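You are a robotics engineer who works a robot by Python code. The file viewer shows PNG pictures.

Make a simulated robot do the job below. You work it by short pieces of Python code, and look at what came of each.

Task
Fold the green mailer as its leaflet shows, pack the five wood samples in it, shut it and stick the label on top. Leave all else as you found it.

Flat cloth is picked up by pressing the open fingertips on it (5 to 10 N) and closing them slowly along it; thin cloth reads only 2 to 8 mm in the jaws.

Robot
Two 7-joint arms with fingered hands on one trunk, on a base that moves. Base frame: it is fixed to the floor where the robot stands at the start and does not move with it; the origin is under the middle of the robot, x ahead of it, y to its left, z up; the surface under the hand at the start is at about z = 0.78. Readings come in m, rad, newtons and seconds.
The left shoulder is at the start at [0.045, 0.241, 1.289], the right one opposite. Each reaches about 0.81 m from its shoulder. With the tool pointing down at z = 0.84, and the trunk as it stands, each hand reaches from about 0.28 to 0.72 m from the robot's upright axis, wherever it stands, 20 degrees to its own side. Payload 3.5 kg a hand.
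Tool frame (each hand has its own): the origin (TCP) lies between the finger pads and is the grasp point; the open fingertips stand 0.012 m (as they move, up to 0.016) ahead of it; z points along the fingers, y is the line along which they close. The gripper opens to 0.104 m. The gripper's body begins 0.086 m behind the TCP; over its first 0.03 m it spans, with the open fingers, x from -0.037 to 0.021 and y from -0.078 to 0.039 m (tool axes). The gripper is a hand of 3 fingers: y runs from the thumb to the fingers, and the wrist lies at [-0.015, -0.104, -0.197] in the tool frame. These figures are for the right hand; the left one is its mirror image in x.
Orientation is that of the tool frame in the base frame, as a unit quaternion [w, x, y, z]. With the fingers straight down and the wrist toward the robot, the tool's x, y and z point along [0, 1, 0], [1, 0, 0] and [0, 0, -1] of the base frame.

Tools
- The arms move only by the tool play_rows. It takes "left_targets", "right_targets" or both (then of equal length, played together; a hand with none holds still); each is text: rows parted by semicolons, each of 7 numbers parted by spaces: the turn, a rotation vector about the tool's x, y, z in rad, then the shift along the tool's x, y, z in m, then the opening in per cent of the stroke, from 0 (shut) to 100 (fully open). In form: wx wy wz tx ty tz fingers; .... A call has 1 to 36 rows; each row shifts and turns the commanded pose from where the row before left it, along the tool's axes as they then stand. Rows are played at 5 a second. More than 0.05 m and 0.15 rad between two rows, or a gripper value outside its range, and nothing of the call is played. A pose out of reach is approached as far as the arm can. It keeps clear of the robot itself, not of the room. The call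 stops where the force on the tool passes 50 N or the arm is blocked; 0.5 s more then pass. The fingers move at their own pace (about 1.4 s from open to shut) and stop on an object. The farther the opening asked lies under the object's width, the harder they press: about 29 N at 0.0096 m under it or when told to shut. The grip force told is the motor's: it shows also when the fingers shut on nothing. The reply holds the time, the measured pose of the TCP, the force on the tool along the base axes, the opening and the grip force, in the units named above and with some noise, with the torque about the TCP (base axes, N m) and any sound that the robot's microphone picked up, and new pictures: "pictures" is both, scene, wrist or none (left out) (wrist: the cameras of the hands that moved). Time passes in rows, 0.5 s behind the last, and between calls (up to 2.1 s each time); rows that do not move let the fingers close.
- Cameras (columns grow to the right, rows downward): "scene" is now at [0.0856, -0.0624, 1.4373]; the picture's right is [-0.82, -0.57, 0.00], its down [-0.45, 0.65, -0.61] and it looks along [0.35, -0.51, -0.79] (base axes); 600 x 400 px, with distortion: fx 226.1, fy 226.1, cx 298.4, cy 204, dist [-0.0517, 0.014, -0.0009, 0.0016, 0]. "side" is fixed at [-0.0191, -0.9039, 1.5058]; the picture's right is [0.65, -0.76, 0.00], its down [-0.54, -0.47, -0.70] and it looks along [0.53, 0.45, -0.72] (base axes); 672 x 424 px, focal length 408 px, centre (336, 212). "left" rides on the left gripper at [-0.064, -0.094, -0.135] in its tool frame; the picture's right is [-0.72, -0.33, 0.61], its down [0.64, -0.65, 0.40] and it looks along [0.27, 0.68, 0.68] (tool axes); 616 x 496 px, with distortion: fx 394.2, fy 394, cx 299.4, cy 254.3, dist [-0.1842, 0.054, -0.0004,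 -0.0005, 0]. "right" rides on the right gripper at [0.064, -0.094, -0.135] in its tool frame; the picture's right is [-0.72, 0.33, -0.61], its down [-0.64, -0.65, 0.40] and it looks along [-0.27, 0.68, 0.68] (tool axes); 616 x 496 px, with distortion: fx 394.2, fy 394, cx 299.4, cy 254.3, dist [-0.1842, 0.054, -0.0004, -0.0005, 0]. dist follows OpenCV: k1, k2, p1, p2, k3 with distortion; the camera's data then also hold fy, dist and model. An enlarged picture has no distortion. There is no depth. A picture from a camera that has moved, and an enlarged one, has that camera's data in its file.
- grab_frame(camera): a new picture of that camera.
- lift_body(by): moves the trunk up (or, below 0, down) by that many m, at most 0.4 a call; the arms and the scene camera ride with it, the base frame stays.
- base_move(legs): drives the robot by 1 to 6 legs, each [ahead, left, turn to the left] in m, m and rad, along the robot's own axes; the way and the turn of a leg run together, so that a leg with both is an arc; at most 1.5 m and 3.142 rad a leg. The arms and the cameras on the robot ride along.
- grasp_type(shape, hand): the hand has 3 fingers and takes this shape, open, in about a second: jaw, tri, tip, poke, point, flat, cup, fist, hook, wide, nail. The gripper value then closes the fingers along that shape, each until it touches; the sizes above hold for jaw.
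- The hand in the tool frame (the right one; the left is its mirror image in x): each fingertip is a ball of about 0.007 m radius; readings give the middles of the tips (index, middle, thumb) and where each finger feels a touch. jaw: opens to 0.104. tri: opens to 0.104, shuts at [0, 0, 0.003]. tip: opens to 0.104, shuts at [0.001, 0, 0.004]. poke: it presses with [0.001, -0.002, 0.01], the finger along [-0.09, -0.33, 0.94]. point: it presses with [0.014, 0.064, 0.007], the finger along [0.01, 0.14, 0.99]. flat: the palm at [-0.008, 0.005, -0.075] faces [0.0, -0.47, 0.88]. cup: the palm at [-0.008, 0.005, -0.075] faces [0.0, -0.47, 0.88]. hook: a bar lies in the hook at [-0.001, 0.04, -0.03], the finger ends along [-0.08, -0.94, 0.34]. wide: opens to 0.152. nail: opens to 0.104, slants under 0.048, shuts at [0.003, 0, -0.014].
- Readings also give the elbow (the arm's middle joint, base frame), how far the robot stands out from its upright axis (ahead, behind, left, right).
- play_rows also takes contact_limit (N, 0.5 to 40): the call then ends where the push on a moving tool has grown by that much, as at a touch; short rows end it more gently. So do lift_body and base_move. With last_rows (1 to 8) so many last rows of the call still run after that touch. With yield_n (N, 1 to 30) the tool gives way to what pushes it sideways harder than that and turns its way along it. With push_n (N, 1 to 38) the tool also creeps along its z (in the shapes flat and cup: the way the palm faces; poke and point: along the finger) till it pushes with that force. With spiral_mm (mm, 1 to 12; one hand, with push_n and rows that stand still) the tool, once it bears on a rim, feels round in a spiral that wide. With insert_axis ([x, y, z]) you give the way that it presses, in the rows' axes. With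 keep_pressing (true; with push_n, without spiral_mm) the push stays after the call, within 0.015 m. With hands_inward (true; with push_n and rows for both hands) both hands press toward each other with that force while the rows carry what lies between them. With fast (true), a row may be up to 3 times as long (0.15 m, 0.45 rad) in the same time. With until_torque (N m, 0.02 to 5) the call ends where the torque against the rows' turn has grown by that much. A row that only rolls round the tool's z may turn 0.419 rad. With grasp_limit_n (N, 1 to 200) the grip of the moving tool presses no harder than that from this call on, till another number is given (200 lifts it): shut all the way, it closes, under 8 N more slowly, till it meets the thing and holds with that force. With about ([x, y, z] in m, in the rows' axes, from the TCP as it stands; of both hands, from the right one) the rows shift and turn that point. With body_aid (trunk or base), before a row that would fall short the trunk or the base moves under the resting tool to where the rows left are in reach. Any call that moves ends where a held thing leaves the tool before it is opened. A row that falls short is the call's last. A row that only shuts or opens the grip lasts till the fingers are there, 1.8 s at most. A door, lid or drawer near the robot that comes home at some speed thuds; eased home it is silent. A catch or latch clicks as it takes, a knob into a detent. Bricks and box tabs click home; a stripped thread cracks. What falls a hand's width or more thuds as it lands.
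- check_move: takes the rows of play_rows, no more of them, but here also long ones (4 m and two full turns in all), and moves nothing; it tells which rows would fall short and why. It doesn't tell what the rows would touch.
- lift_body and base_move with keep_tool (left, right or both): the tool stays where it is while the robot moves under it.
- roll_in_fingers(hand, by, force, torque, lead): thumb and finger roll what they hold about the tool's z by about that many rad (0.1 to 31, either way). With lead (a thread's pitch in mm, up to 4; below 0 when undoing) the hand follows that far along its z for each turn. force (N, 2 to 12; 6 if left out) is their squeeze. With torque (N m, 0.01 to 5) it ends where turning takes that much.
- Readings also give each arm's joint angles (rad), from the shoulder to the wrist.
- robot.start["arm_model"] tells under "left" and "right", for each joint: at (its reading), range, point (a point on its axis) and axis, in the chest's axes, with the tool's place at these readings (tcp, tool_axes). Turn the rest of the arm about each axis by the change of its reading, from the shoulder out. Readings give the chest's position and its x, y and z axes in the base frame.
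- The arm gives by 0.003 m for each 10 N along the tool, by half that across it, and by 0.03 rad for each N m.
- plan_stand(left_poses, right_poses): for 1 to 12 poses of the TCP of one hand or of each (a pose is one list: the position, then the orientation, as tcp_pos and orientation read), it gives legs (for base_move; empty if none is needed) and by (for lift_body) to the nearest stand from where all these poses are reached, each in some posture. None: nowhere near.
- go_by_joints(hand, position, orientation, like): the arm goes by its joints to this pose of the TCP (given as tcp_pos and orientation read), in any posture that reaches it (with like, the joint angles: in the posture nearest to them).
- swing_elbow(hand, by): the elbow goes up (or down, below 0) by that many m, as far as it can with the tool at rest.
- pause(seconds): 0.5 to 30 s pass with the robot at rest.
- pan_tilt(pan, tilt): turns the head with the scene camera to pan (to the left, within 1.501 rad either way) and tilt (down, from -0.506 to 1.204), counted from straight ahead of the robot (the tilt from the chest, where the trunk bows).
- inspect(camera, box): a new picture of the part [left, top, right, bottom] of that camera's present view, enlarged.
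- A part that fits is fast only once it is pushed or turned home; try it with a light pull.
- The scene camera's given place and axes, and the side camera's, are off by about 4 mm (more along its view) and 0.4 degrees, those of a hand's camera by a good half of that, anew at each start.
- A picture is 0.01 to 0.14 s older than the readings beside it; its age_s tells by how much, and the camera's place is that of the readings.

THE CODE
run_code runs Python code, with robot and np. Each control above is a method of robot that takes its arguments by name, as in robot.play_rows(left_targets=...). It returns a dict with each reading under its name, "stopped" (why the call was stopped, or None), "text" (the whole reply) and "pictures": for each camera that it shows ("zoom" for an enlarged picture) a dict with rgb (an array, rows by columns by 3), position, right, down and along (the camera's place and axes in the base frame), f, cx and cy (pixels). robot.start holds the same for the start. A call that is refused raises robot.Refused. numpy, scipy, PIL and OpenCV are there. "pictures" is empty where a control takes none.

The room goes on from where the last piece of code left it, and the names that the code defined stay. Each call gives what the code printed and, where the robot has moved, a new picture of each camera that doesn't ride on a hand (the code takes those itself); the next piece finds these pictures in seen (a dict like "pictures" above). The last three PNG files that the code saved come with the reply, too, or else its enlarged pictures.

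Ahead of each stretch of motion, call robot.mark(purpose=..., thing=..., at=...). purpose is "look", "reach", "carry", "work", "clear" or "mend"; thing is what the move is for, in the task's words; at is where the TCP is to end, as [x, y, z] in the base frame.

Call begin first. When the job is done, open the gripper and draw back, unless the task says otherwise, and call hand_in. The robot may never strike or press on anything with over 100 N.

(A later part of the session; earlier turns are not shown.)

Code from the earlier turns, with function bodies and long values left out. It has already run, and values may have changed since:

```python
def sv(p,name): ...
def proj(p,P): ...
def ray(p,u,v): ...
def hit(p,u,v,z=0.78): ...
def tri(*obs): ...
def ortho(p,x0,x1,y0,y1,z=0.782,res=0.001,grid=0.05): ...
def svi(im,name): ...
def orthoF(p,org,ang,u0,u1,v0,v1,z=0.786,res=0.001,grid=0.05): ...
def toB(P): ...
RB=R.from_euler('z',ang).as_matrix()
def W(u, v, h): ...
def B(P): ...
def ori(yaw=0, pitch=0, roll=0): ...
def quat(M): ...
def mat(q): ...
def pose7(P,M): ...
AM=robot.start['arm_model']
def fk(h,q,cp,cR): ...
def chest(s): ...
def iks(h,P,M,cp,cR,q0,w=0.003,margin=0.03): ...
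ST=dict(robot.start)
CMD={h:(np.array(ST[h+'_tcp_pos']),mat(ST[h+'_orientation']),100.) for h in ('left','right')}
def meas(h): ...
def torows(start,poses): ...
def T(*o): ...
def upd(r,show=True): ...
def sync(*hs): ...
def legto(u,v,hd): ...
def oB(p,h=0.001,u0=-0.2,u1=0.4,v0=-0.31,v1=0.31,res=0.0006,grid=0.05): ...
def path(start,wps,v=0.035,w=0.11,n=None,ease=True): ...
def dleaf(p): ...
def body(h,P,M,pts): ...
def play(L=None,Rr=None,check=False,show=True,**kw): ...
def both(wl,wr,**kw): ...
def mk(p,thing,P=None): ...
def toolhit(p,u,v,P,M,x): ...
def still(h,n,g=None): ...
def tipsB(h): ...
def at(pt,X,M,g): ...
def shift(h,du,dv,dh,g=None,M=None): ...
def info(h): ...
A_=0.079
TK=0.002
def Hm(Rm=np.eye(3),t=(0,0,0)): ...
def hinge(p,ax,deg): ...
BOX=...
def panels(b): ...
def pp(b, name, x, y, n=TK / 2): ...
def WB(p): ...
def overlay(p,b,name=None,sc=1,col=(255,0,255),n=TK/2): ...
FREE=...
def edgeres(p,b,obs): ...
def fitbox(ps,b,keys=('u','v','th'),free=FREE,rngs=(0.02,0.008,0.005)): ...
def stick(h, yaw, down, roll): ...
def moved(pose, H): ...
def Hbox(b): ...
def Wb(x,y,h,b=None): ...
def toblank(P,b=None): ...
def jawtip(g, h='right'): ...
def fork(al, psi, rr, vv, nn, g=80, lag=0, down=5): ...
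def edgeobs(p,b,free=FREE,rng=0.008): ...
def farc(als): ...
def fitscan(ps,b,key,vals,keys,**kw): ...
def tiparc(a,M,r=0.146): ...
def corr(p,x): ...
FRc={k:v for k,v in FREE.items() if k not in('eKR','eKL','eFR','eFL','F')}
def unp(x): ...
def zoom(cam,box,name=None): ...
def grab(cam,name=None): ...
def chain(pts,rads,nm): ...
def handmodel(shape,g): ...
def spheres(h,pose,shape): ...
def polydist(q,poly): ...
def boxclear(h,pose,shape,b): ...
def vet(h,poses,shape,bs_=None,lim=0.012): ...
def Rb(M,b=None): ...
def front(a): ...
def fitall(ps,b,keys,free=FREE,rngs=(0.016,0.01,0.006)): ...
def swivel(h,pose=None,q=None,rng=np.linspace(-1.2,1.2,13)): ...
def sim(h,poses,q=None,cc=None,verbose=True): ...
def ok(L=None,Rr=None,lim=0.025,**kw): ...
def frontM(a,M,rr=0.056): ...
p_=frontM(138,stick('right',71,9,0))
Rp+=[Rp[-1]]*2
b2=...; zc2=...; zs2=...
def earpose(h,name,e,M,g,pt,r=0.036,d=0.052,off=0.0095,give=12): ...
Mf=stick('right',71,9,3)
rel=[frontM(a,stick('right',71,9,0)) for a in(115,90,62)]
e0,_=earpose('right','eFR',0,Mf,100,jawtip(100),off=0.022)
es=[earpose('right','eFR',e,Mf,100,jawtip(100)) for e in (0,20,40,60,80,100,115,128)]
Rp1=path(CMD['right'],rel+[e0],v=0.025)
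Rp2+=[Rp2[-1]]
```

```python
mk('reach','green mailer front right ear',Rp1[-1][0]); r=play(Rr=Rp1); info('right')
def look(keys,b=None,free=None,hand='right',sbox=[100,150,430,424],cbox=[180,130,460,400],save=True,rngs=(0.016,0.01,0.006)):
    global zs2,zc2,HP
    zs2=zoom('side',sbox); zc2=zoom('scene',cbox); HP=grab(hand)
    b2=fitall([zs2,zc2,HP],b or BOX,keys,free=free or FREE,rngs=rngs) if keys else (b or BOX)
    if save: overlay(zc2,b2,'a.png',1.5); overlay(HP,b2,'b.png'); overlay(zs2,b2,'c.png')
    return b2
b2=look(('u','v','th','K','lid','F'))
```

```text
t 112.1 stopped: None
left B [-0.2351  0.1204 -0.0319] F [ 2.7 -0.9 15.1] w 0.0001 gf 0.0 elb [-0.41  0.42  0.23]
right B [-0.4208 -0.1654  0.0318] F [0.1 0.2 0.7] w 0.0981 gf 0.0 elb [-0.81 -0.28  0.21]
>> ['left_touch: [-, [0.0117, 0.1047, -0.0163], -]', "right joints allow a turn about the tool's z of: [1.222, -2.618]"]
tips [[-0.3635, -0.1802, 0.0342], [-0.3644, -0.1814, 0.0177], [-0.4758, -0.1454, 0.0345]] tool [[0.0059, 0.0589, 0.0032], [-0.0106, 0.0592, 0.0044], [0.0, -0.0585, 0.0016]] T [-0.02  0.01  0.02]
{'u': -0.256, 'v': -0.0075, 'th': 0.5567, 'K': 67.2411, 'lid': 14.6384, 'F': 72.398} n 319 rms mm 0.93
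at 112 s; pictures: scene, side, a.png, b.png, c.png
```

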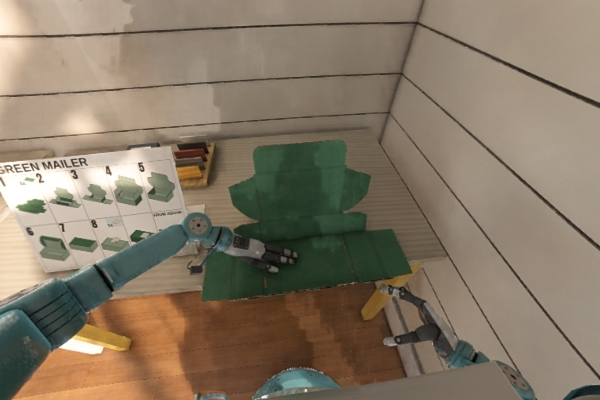

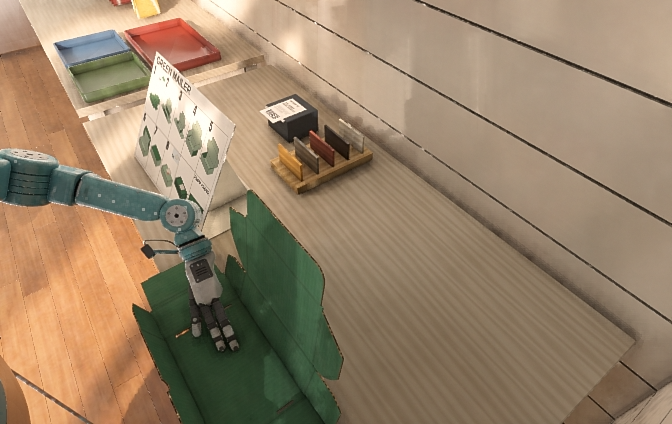

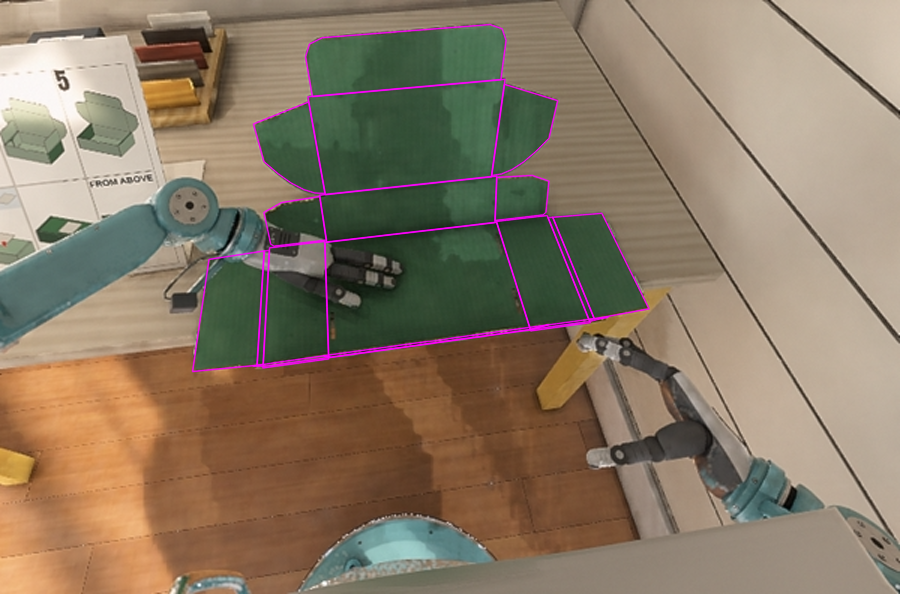

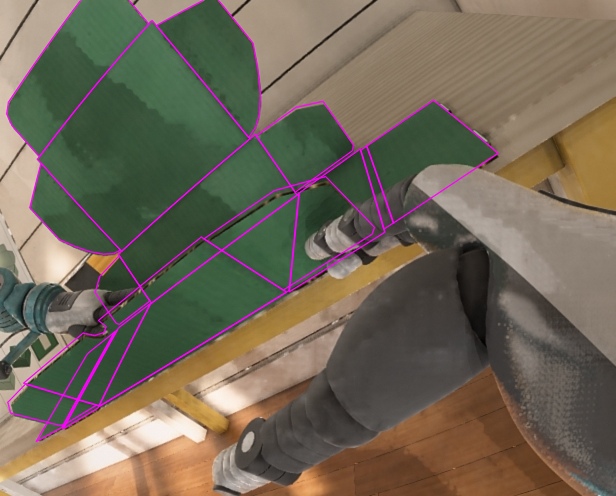

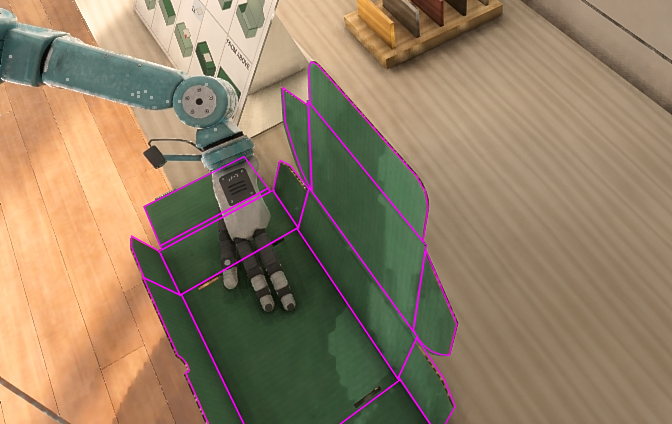

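```python
BOX.update(u=-0.2557,v=-0.0077,th=0.6,K=68,lid=13.8,F=72.4)
es=[earpose('right','eFR',e,Mf,100,jawtip(100)) for e in (0,20,40,60,80,100,115,128)]
Rp2=path(CMD['right'],[e for e,_ in es],v=0.013); Rp2+=[Rp2[-1]]
mk('work','green mailer front right ear',Rp2[-1][0]); r=play(Rr=Rp2); info('right')
b2=look(None,es[-1][1])
```

```text
t 115.5 stopped: None
left B [-0.235   0.1209 -0.0318] F [ 2.3 -0.6 16.5] w 0.0001 gf 0.1 elb [-0.41  0.42  0.23]
right B [-0.3622 -0.0889  0.0599] F [ 0.9 -0.7  0.5] w 0.0976 gf 0.1 elb [-0.78 -0.29  0.19]
>> ['left_touch: [-, [0.0101, 0.1059, -0.0163], -]', 'right_touch: [-, [-0.011, 0.055, 0.0075], -]', "right joints allow a turn about the tool's z of: [0.873, -2.967]"]
tips [[-0.3064, -0.1034, 0.0623], [-0.3059, -0.1057, 0.0463], [-0.417, -0.0686, 0.0626]] tool [[0.0059, 0.0573, 0.0033], [-0.0101, 0.0593, 0.0038], [0.0, -0.0585, 0.0016]] T [-0.02 -0.01 -0.03]
at 117 s; pictures: scene, side, a.png, b.png, c.png
```

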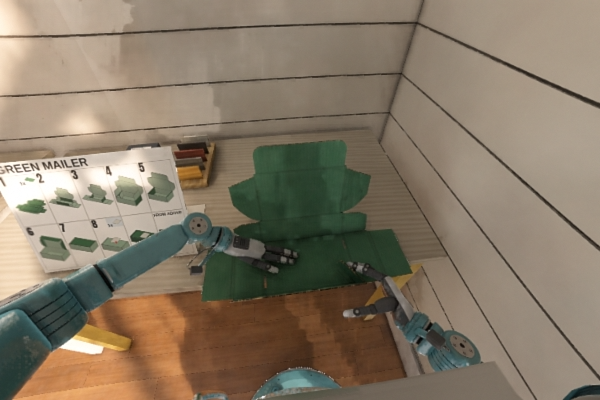

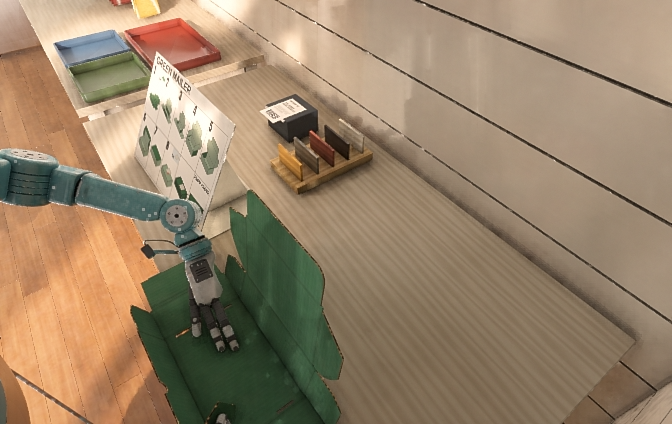

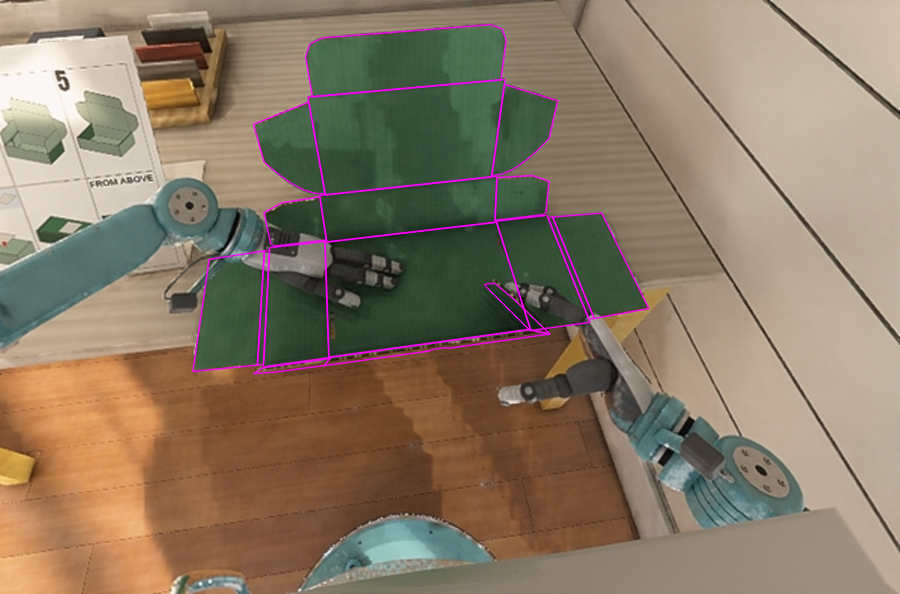

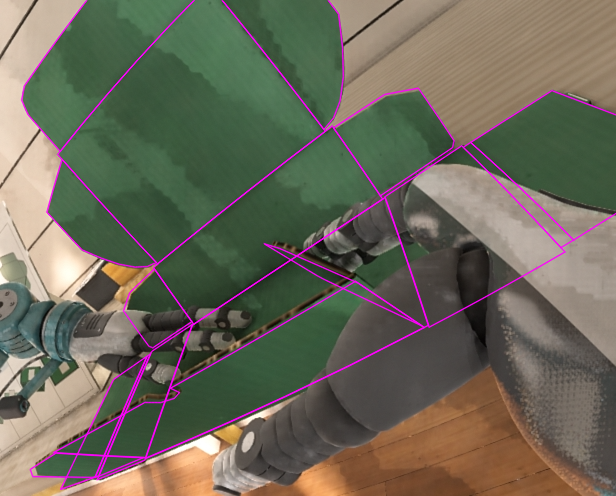

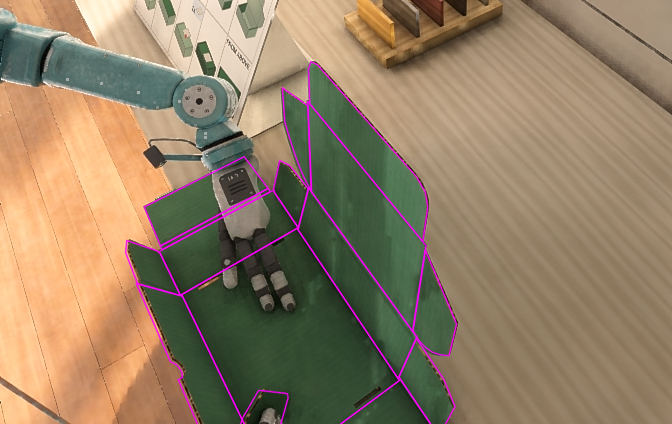

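```python
BOX.update(eFR=66)
ST0=np.array([0,0,0.003])
def Mk(e): return stick('right',np.interp(e,[0,60,128],[80,88,98]),np.interp(e,[0,128],[28,32]),0)
ek=[earpose('right','eKR',e,Mk(e),4,ST0,r=0.036,d=np.interp(e,[0,50],[0.056,0.052]),off=np.interp(e,[0,40,80],[0.024,0.02,0.012]),give=6) for e in (0,20,40,60,80,100,115,130)]
k0,_=earpose('right','eKR',0,Mk(0),4,ST0,r=0.036,d=0.058,off=0.034,give=0)
wr=[earpose('right','eFR',e,Mf,100,jawtip(100),give=3)[0] for e in(95,60)]+[at(jawtip(100),Wb(-0.05,-0.205,0.052),Rb(stick('right',72,14,3)),90),at(ST0,Wb(0.0,-0.213,0.05),Rb(stick('right',72,24,0)),25),at(ST0,Wb(0.085,-0.222,0.042),Rb(stick('right',72,28,0)),4),at(ST0,Wb(0.125,-0.205,0.032),Rb(stick('right',76,28,0)),4),k0]
Rp1=path(CMD['right'],wr,v=0.024); Rp2=path(Rp1[-1],[e for e,_ in ek],v=0.013); Rp2+=[Rp2[-1]]
vet('right',Rp1[4:],'jaw'); vet('right',[e for e,_ in ek],'jaw',[b for _,b in ek]); ok(Rr=Rp1); sim('right',Rp1+Rp2); print([round(p[2]) for p in Rp1])
```

```text
vet right {'eKR': (-0.002, 'thumb', 16), 'table': (0.0036, 'middletip', 16)}
 vet right {'eKR': (-0.01, 'thumb', 0), 'table': (0.0073, 'middletip', 0), 'K': (0.0118, 'middle', 7)}
right sim err 0.000 leaf (0.425, 'tcp', 0) wall (0.025, 'upper', 13) table (0.036, 'wrist', 20) jlim (0.49, 4, 0) elbow [-0.53 -0.36  0.19] q [ 0.4   0.67 -0.41  1.24  1.98 -0.59 -0.17]
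21 rows: every row is in reach 
right sim err 0.000 leaf (0.402, 'tcp', 36) wall (0.025, 'upper', 13) table (0.036, 'wrist', 20) jlim (0.49, 4, 0) elbow [-0.54 -0.38  0.21] q [ 0.38  0.79 -0.57  1.58  1.84 -0.63  0.  ]
[100, 100, 100, 100, 97, 93, 87, 75, 62, 50, 38, 26, 20, 15, 10, 5, 4, 4, 4, 4, 4]
at 120 s; pictures: scene, side
```

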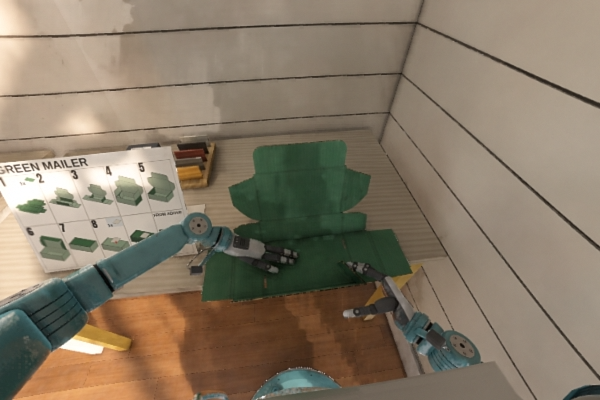

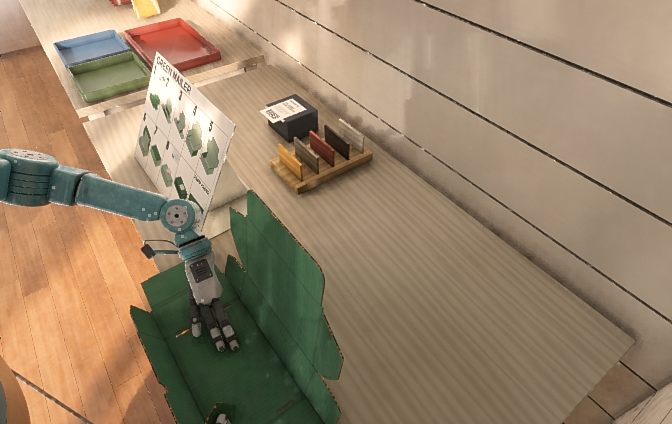

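```python
def Mk(e): return stick('right',np.interp(e,[0,60,128],[78,86,94]),np.interp(e,[0,128],[26,28]),-4)
ek=[earpose('right','eKR',e,Mk(e),4,ST0,r=np.interp(e,[0,60],[0.045,0.038]),d=np.interp(e,[0,50],[0.056,0.052]),off=np.interp(e,[0,40,80],[0.033,0.022,0.012]),give=5) for e in (0,20,40,60,80,100,115,132)]
k0,_=earpose('right','eKR',0,Mk(0),4,ST0,r=0.048,d=0.06,off=0.042,give=0)
wr=[earpose('right','eFR',e,Mf,100,jawtip(100),give=3)[0] for e in(95,60)]+[at(jawtip(100),Wb(-0.05,-0.20,0.052),Rb(stick('right',68,12,2)),90),at(ST0,Wb(0.0,-0.205,0.05),Rb(stick('right',62,20,-2)),25),at(ST0,Wb(0.085,-0.218,0.044),Rb(stick('right',64,24,-4)),4),at(ST0,Wb(0.135,-0.205,0.036),Rb(stick('right',72,26,-4)),4),k0]
Rp1=path(CMD['right'],wr,v=0.024); Rp2=path(Rp1[-1],[e for e,_ in ek],v=0.013); Rp2+=[Rp2[-1]]
vet('right',Rp1[4:],'jaw'); vet('right',[e for e,_ in ek],'jaw',[b for _,b in ek]); sim('right',Rp1+Rp2)
if ok(Rr=Rp1,lim=0.03):
    mk('reach','green mailer back right ear',Rp1[-1][0]); r=play(Rr=Rp1); info('right'); b2=look(None)
```

```text
vet right {'eKR': (0.0044, 'thumbtip', 12)}
 vet right {'eKR': (-0.0041, 'thumb', 0)}
right sim err 0.000 leaf (0.4, 'tcp', 37) wall (0.04, 'upper', 31) table (0.035, 'wrist', 20) jlim (0.49, 4, 0) elbow [-0.55 -0.37  0.2 ] q [ 0.31  0.75 -0.5   1.56  1.96 -0.61 -0.15]
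right sim err 0.000 leaf (0.425, 'tcp', 0) wall (0.046, 'upper', 14) table (0.035, 'wrist', 20) jlim (0.49, 4, 0) elbow [-0.52 -0.35  0.18] q [ 0.42  0.62 -0.36  1.18  2.05 -0.62 -0.31]
21 rows: every row is in reach 
t 126.9 stopped: None
left B [-0.2355  0.1206 -0.032 ] F [ 3.  -1.5 15.7] w 0.0001 gf 0.1 elb [-0.41  0.43  0.23]
right B [-0.115 -0.188  0.03 ] F [ 0.4 -0.5  0.1] w 0.003 gf 0.1 elb [-0.52 -0.34  0.18]
>> ['left_touch: [-, [0.0112, 0.1055, -0.0166], -]', "right joints allow a turn about the tool's z of: [0.175, -0.524]"]
tips [[-0.1057, -0.1836, 0.035], [-0.1059, -0.19, 0.0195], [-0.1242, -0.1837, 0.0288]] tool [[0.0065, 0.0088, 0.0033], [-0.0102, 0.0086, 0.0044], [0.0007, -0.0098, 0.0028]] T [-0.    0.02  0.  ]
at 127 s; pictures: scene, side, a.png, b.png, c.png
```

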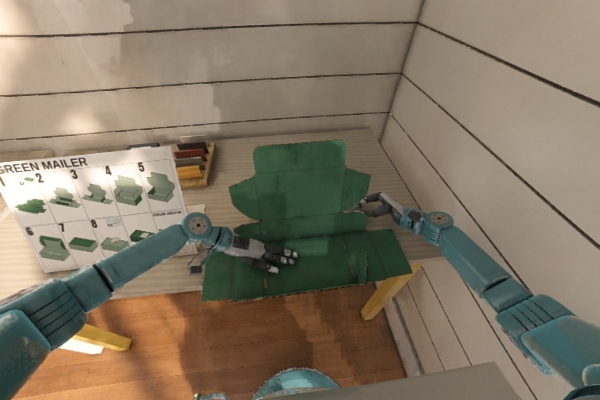

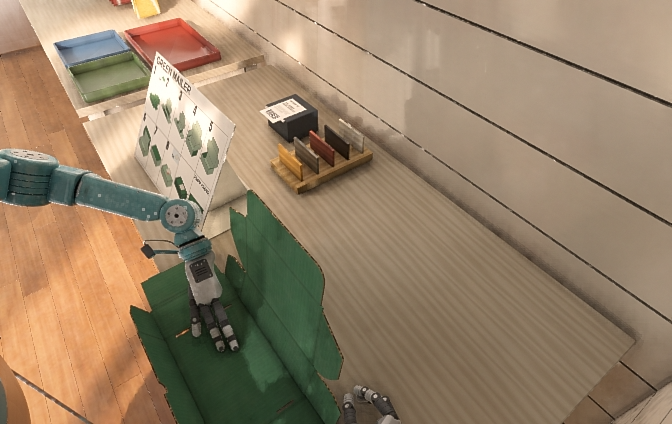

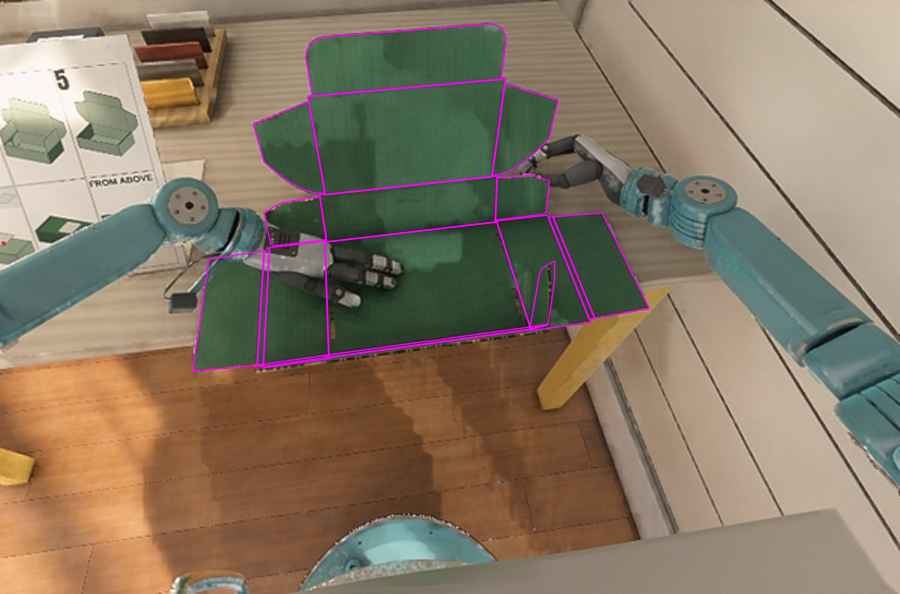

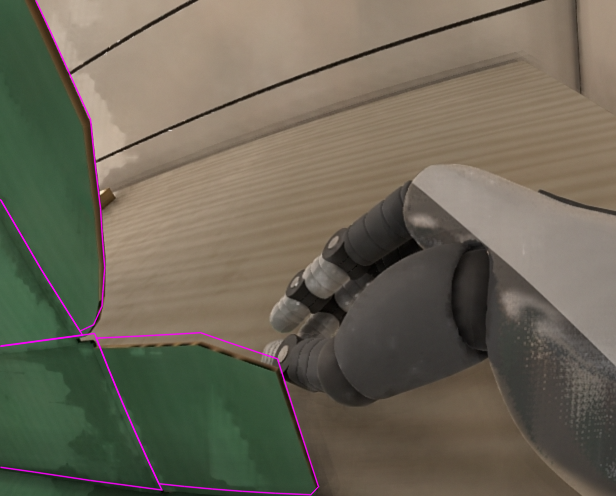

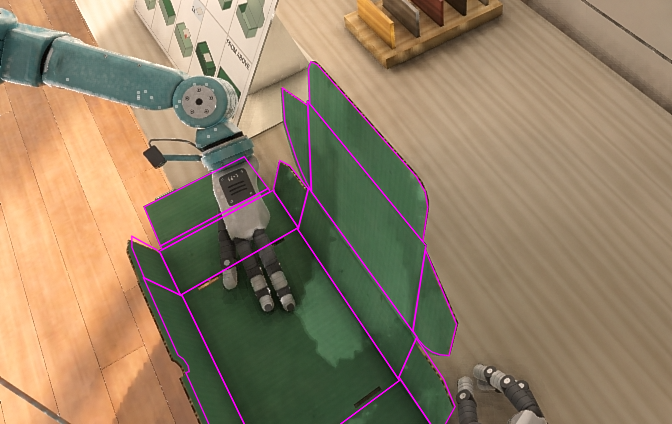

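```python
BOX.update(F=68.5)
Rp2=path(CMD['right'],[e for e,_ in ek],v=0.013); Rp2+=[Rp2[-1]]
if ok(Rr=Rp2,lim=0.03):
    mk('work','green mailer back right ear',Rp2[-1][0]); r=play(Rr=Rp2); info('right'); b2=look(None,dict(BOX,eKR=126))
```

```text
right sim err 0.000 leaf (0.4, 'tcp', 16) wall (0.038, 'upper', 10) table (0.035, 'wrist', 0) jlim (0.78, 5, 6) elbow [-0.55 -0.37  0.2 ] q [ 0.31  0.75 -0.5   1.57  1.95 -0.61 -0.14]
18 rows: every row is in reach 
t 130.9 stopped: None
left B [-0.2353  0.1209 -0.0319] F [ 1.8 -1.1 15.6] w 0.0001 gf 0.0 elb [-0.41  0.43  0.23]
right B [-0.2024 -0.1059  0.0573] F [ 1.  -1.3  0.8] w 0.0032 gf 0.0 elb [-0.55 -0.37  0.2 ]
>> ['left_touch: [-, [0.0105, 0.1045, -0.0154], -]', 'right_touch: [-, [-0.0116, 0.0289, 0.0001], -]', "right joints allow a turn about the tool's z of: [0.175, -1.222]"]
tips [[-0.1943, -0.0983, 0.0621], [-0.1931, -0.1057, 0.0468], [-0.2124, -0.1042, 0.056]] tool [[0.0069, 0.0092, 0.0039], [-0.0102, 0.0086, 0.0044], [0.0007, -0.0098, 0.0028]] T [-0.01 -0.   -0.04]
at 131 s; pictures: scene, side, a.png, b.png, c.png
```

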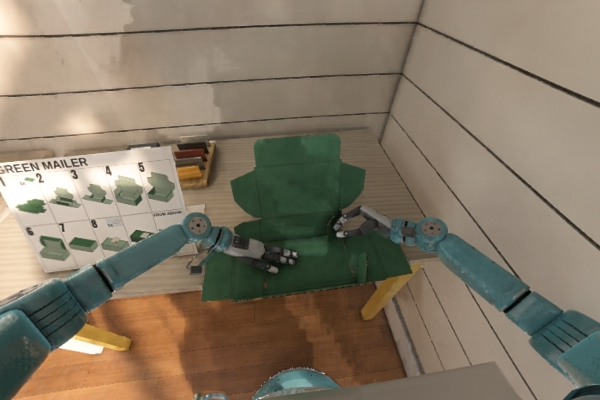

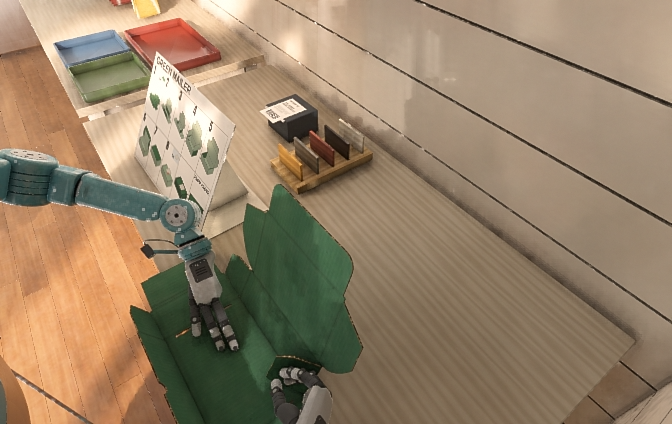

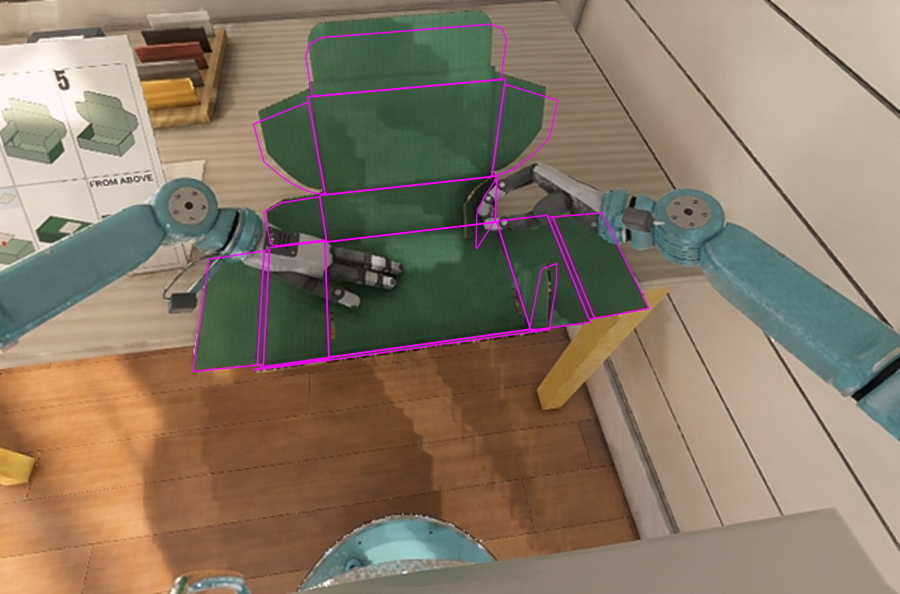

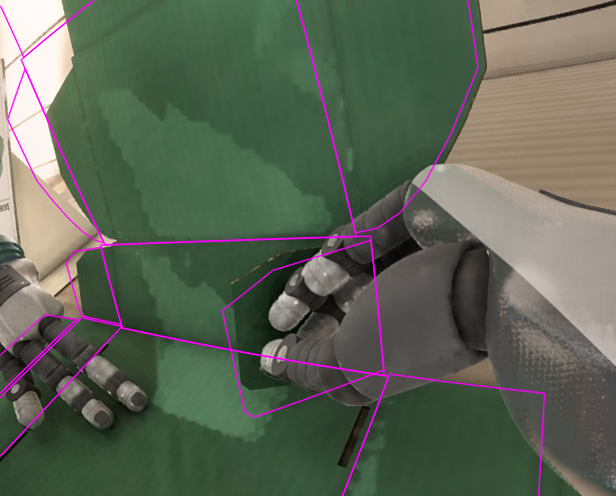

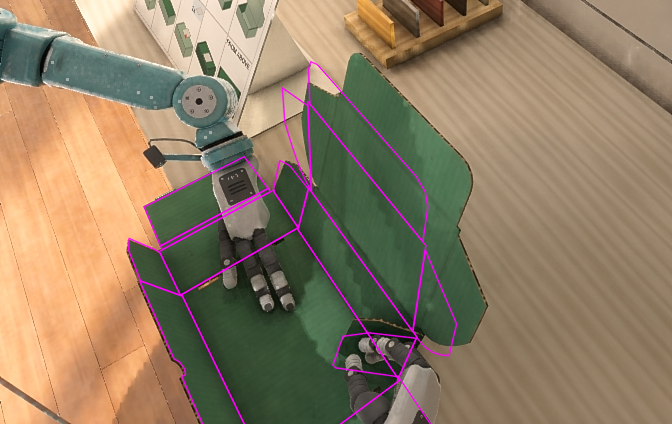

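```python
BOX.update(eKR=70,K=65)
def frameyz(y,z):
    y=np.array(y,float); y/=np.linalg.norm(y); z=np.array(z,float); z=z-y*(z@y); z/=np.linalg.norm(z); return RB@np.array([np.cross(y,z),y,z]).T
def seat(h,pose,b,panel,nrm,want=0.0015,shape='jaw',only=('index','middle')):
    # slide the hand along nrm till its fingers just touch the panel
    P,M,g=pose; H,poly=panels(b)[panel]
    for _ in range(4):
        C,rad,nm=spheres(h,(P,M,g),shape); m=np.array([n.startswith(only) for n in nm])
        q=(np.linalg.inv(H)@np.c_[C[m],np.ones(m.sum())].T).T; d=(np.hypot(polydist(q[:,:2],poly),q[:,2]-TK/2)-TK/2-rad[m]).min()
        P=P+RB@nrm*(want-d)
    return (P,M,g)
def sidepose(h,b,x,rr,M,g=100):
    s,n=(-1,'R') if h=='right' else (1,'L'); H=panels(b)['i'+n][0]; nrm=-H[:3,2]
    return seat(h,at(jawtip(g,h),WB(pp(b,'i'+n,x,s*(0.199+rr),-0.022)),M,g),b,'i'+n,nrm)
def raise_(be):
    b=dict(BOX,sR=be,eFR=max(66,min(90,be)),eKR=max(70,min(90,be)))
    M=Rb(stick('right',np.interp(be,[0,45,90],[60,66,78]),np.interp(be,[0,45,90],[-5,2,12]),np.interp(be,[0,45,90],[0,-4,-18])))
    return sidepose('right',b,np.interp(be,[0,25,90],[-0.057,-0.055,-0.025]),0.05,M),b
rs=[raise_(be) for be in (0,12,25,40,55,70,80,90)]
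s0=rs[0][0]; s0=(s0[0]+[0,0,-0.007],s0[1],100); spre=(s0[0]+RB@[-0.045,0,0],s0[1],100)
wr=[earpose('right','eKR',100,Mk(100),4,ST0,r=0.038,off=0.014,give=3)[0],at(ST0,Wb(0.03,-0.19,0.06),Rb(stick('right',74,22,-4)),8),at(ST0,Wb(-0.06,-0.215,0.06),Rb(stick('right',64,12,-2)),45),at(jawtip(100),Wb(-0.10,-0.245,0.025),Rb(stick('right',60,0,0)),100),spre,s0]
Rp1=path(CMD['right'],wr,v=0.026); vet('right',Rp1[4:],'jaw'); ok(Rr=Rp1)
vet('right',[p for p,_ in rs],'jaw',[b for _,b in rs]); q,*_=sim('right',Rp1+path(s0,[p for p,_ in rs],v=0.015))
def roll_(ph,Fa,x=0.003,hh=0.062):
    b=dict(BOX,sR=90,pR=ph,eFR=90,eKR=90,F=Fa); nrm=-panels(b)['iR'][0][:3,2]
    f=pp(b,'iR',x,-(0.199+0.05),-0.0105); t=pp(b,'F',-(A_+hh),np.interp(ph,[0,75],[-0.106,-0.075]),-0.0075)
    g=min(100,(np.linalg.norm(f-t)-0.015)/0.104*100); dn=np.radians(np.interp(ph,[0,90],[12,55]))
    M=frameyz(f-t,[0.1,np.cos(dn),-np.sin(dn)])
    return at(jawtip(g),WB(f),M,g),b
ro=[roll_(ph,Fa,x) for ph,Fa,x in[(10,58,-0.018),(25,72,-0.005),(40,86,0.004),(55,88,0.006),(70,88,0.008),(85,88,0.008)]]
print([round(p[2]) for p,_ in ro]); 
for p,b in ro: vet('right',[p],'jaw',b)
sim('right',path(rs[-1][0],[p for p,_ in ro],v=0.01),q=q)
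```

```text
vet right {'iR': (0.0085, 'index', 15), 'table': (0.0112, 'middletip', 15)}
right sim err 0.000 leaf (0.405, 'tcp', 0) wall (0.035, 'upper', 3) table (0.061, 'wrist', 4) jlim (0.3, 5, 16) elbow [-0.72 -0.25  0.14] q [-0.33  0.22  0.29  1.23  2.54 -1.1  -0.8 ]
20 rows: every row is in reach 
 vet right {'iR': (0.0015, 'index', 0), 'table': (0.0103, 'middletip', 1)}
right sim err 0.000 leaf (0.405, 'tcp', 0) wall (0.035, 'upper', 3) table (0.061, 'wrist', 4) jlim (0.3, 5, 16) elbow [-0.74 -0.32  0.18] q [-0.45  0.47  0.15  1.96  2.26 -0.73 -0.64]
[100, 100, 95, 91, 88, 84]
 vet right {'F': (-0.0081, 'thumb', 0), 'eFR': (-0.0099, 'thumb', 0), 'iR': (0.0017, 'indextip', 0)}
 vet right {'F': (-0.0054, 'thumb', 0), 'eFR': (-0.0048, 'thumb', 0), 'iR': (0.0027, 'indextip', 0)}
 vet right {'F': (0.0009, 'thumbtip', 0), 'eFR': (0.0051, 'thumb', 0), 'sR': (0.0081, 'thumb', 0), 'pR': (0.0113, 'thumb', 0), 'iR': (0.0022, 'middletip', 0)}
 vet right {'F': (0.0008, 'thumbtip', 0), 'eFR': (0.0099, 'thumb', 0), 'sR': (0.011, 'thumb', 0), 'pR': (0.0107, 'thumb', 0), 'iR': (0.001, 'middletip', 0)}
 vet right {'F': (0.0005, 'thumbtip', 0), 'iR': (-0.0002, 'middletip', 0)}
 vet right {'F': (0.0002, 'thumbtip', 0), 'iR': (-0.0014, 'middletip', 0)}
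right sim err 0.000 leaf (0.398, 'tcp', 14) wall (0.06, 'upper', 10) table (0.094, 'wrist', 4) jlim (0.22, 4, 14) elbow [-0.7  -0.29  0.15] q [-0.28  0.37 -0.06  2.3   0.72 -0.75  0.28]
at 131 s; pictures: scene, side
```

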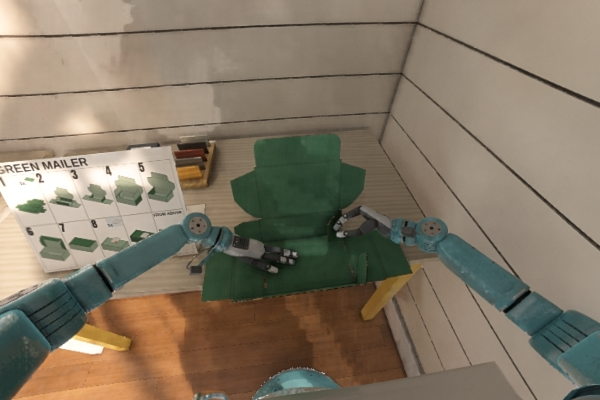

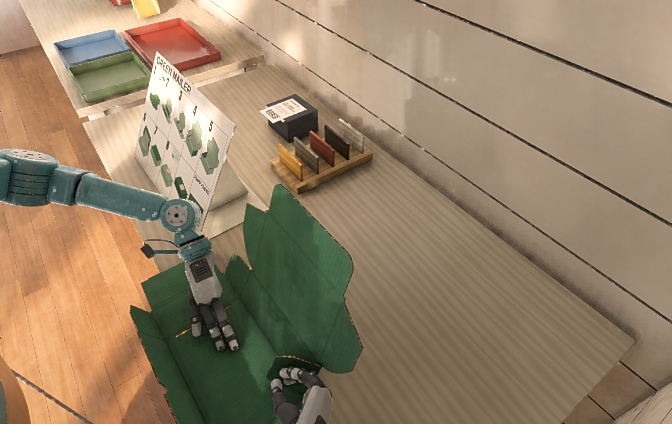

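```python
mk('reach','green mailer right side wall',Rp1[-1][0]); r=play(Rr=Rp1); info('right')
b2=look(('u','v','th','K','lid','F'),free=FRc|{'F':[2,7],'eFL':[2,3,4],'eKL':[2,3,4]})
```

```text
t 135.4 stopped: None
left B [-0.2355  0.1207 -0.032 ] F [ 1.2 -1.2 15.6] w 0.0001 gf 0.1 elb [-0.41  0.43  0.23]
right B [-0.3622 -0.2322 -0.0239] F [-0.6  0.1 -0.2] w 0.0964 gf 0.1 elb [-0.72 -0.25  0.14]
>> ['left_touch: [-, [0.0112, 0.1046, -0.0158], -]', "right joints allow a turn about the tool's z of: [3.142, -0.698]"]
tips [[-0.3089, -0.2593, -0.0174], [-0.3091, -0.2564, -0.0347], [-0.4124, -0.2013, -0.0237]] tool [[0.0062, 0.0598, 0.0029], [-0.0112, 0.0582, 0.0039], [0.0001, -0.0589, 0.0024]] T [-0.    0.05  0.04]
{'u': -0.2558, 'v': -0.0121, 'th': 0.6382, 'K': 57.1256, 'lid': 20.7046, 'F': 67.598} n 119 rms mm 1.23
at 137 s; pictures: scene, side, a.png, b.png, c.png
```

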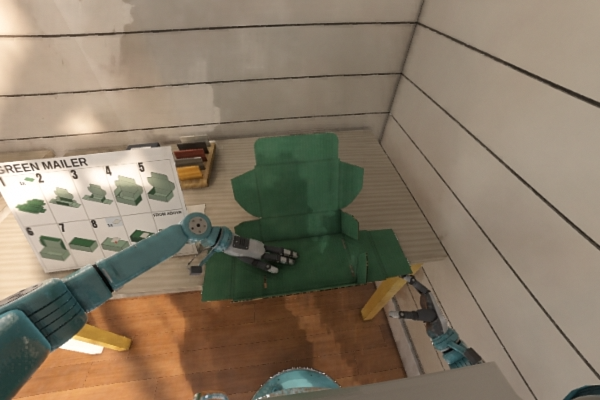

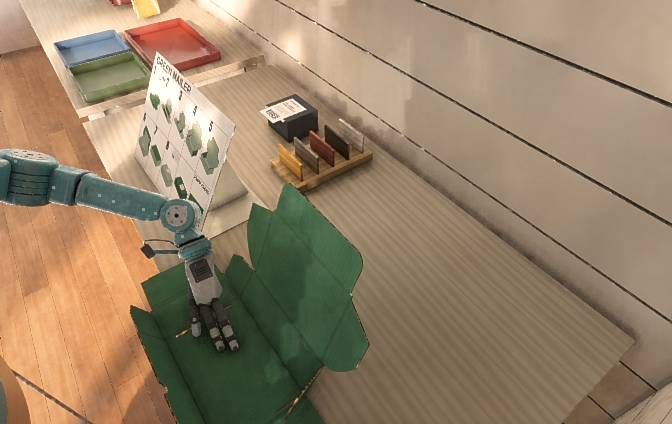

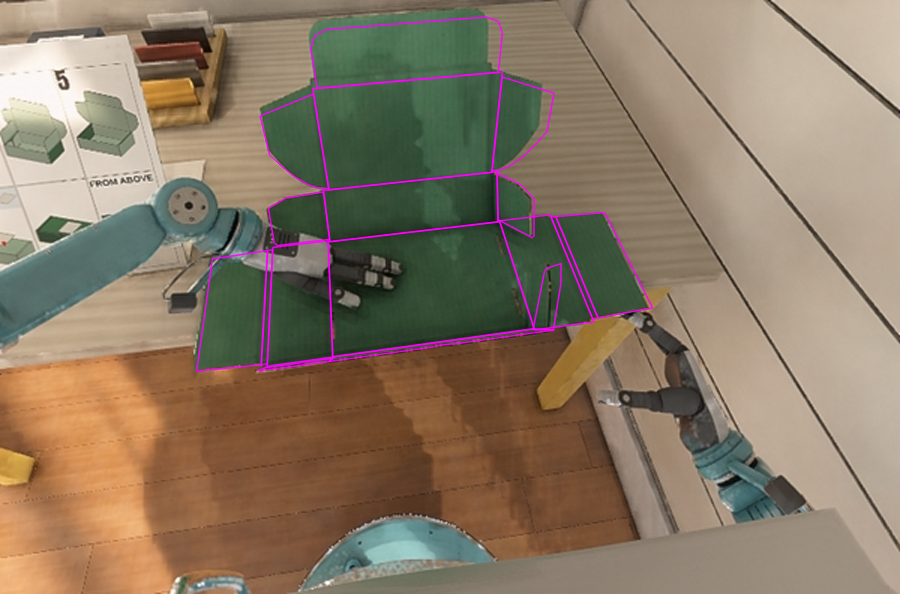

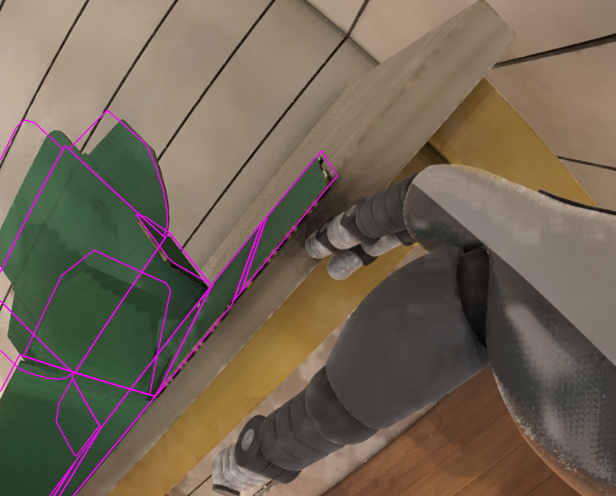

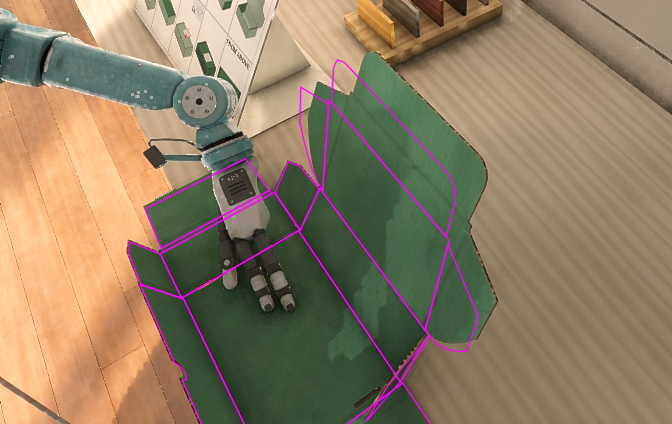

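```python
b2=fitall([zs2,zc2,HP],dict(BOX,K=56,lid=14),('u','v','th','K','lid','F'),free=FRc|{'F':[2,7],'eFL':[2,3,4],'eKL':[2,3,4]})
BOX.update(K=b2['K'],lid=b2['lid'],F=67.5)
rs=[raise_(be) for be in (0,12,25,40,55,70,80,90)]
Rp=path(CMD['right'],[p for p,_ in rs],v=0.014); Rp+=[Rp[-1]]
vet('right',[p for p,_ in rs],'jaw',[dict(b,F=55) for _,b in rs],0.02)
if ok(Rr=Rp):
    mk('work','green mailer right side wall',Rp[-1][0]); r=play(Rr=Rp); info('right'); b2=look(None,rs[-1][1])
```

```text
{'u': -0.2561, 'v': -0.0078, 'th': 0.5872, 'K': 54.2998, 'lid': 12.4617, 'F': 67.842} n 284 rms mm 0.84
 vet right {'iR': (0.0015, 'index', 0), 'table': (0.0103, 'middletip', 1)}
right sim err 0.000 leaf (0.468, 'tcp', 18) wall (0.077, 'fore', 5) table (0.131, 'wrist', 18) jlim (0.35, 5, 0) elbow [-0.74 -0.31  0.17] q [-0.44  0.44  0.16  1.96  2.22 -0.75 -0.61]
20 rows: every row is in reach 
t 144.1 stopped: None
left B [-0.2356  0.1205 -0.0319] F [ 2.  -1.9 17.4] w 0.0001 gf 0.1 elb [-0.41  0.42  0.23]
right B [-0.3337 -0.1401  0.1114] F [ 1.4 -0.2  0.9] w 0.1006 gf 0.0 elb [-0.74 -0.3   0.17]
>> ['left_touch: [-, [0.0107, 0.1055, -0.0158], -]', 'right_touch: [[0.0064, 0.049, 0.0108], -, -]', "right joints allow a turn about the tool's z of: [0.873, -2.793]"]
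tips [[-0.2864, -0.1402, 0.1315], [-0.275, -0.1462, 0.1177], [-0.389, -0.1307, 0.0933]] tool [[0.0062, 0.0508, 0.0047], [-0.0112, 0.0582, 0.0039], [0.0001, -0.0589, 0.0024]] T [ 0.01 -0.01 -0.03]
at 144 s; pictures: scene, side, a.png, b.png, c.png
```

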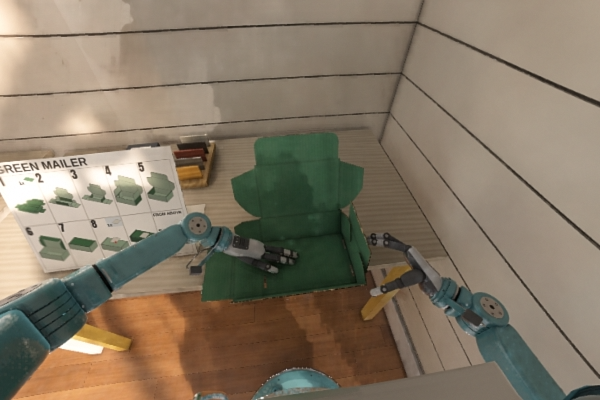

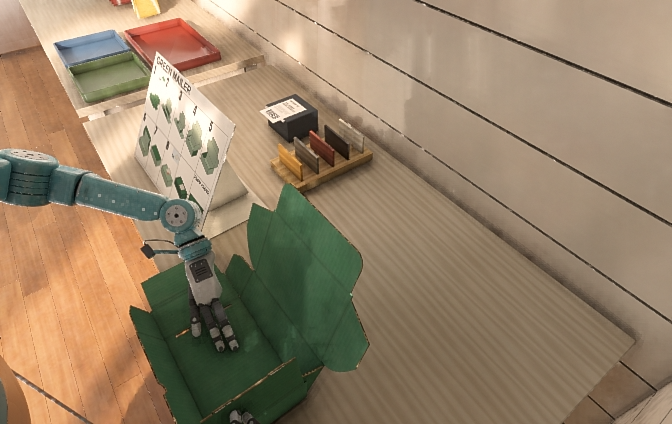

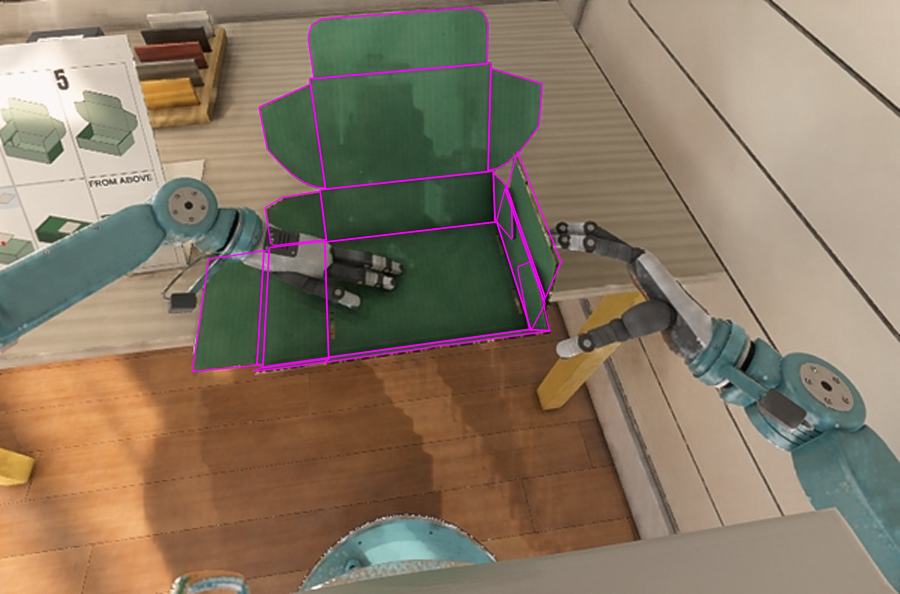

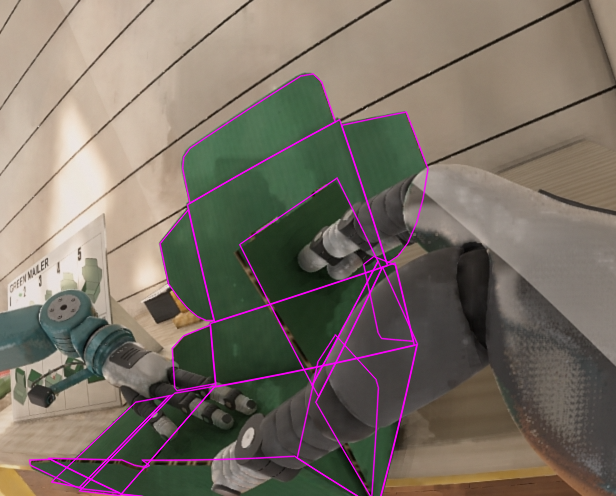

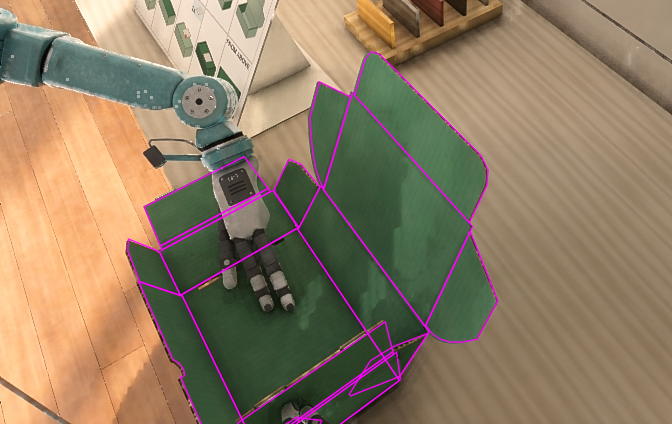

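```python
L6=grab('left'); overlay(L6,b2,'a.png'); zc3=zoom('scene',[300,190,400,300],'b.png'); c=proj(L6,Wb(0,-0.12,0.06)); print(c)
zl=zoom('left',[max(0,c[0]-130),max(0,c[1]-110),min(616,c[0]+130),c[1]+110],'c.png')
```

```text
[173.0459944   81.08896902]
at 144 s; pictures: a.png, b.png, c.png
```

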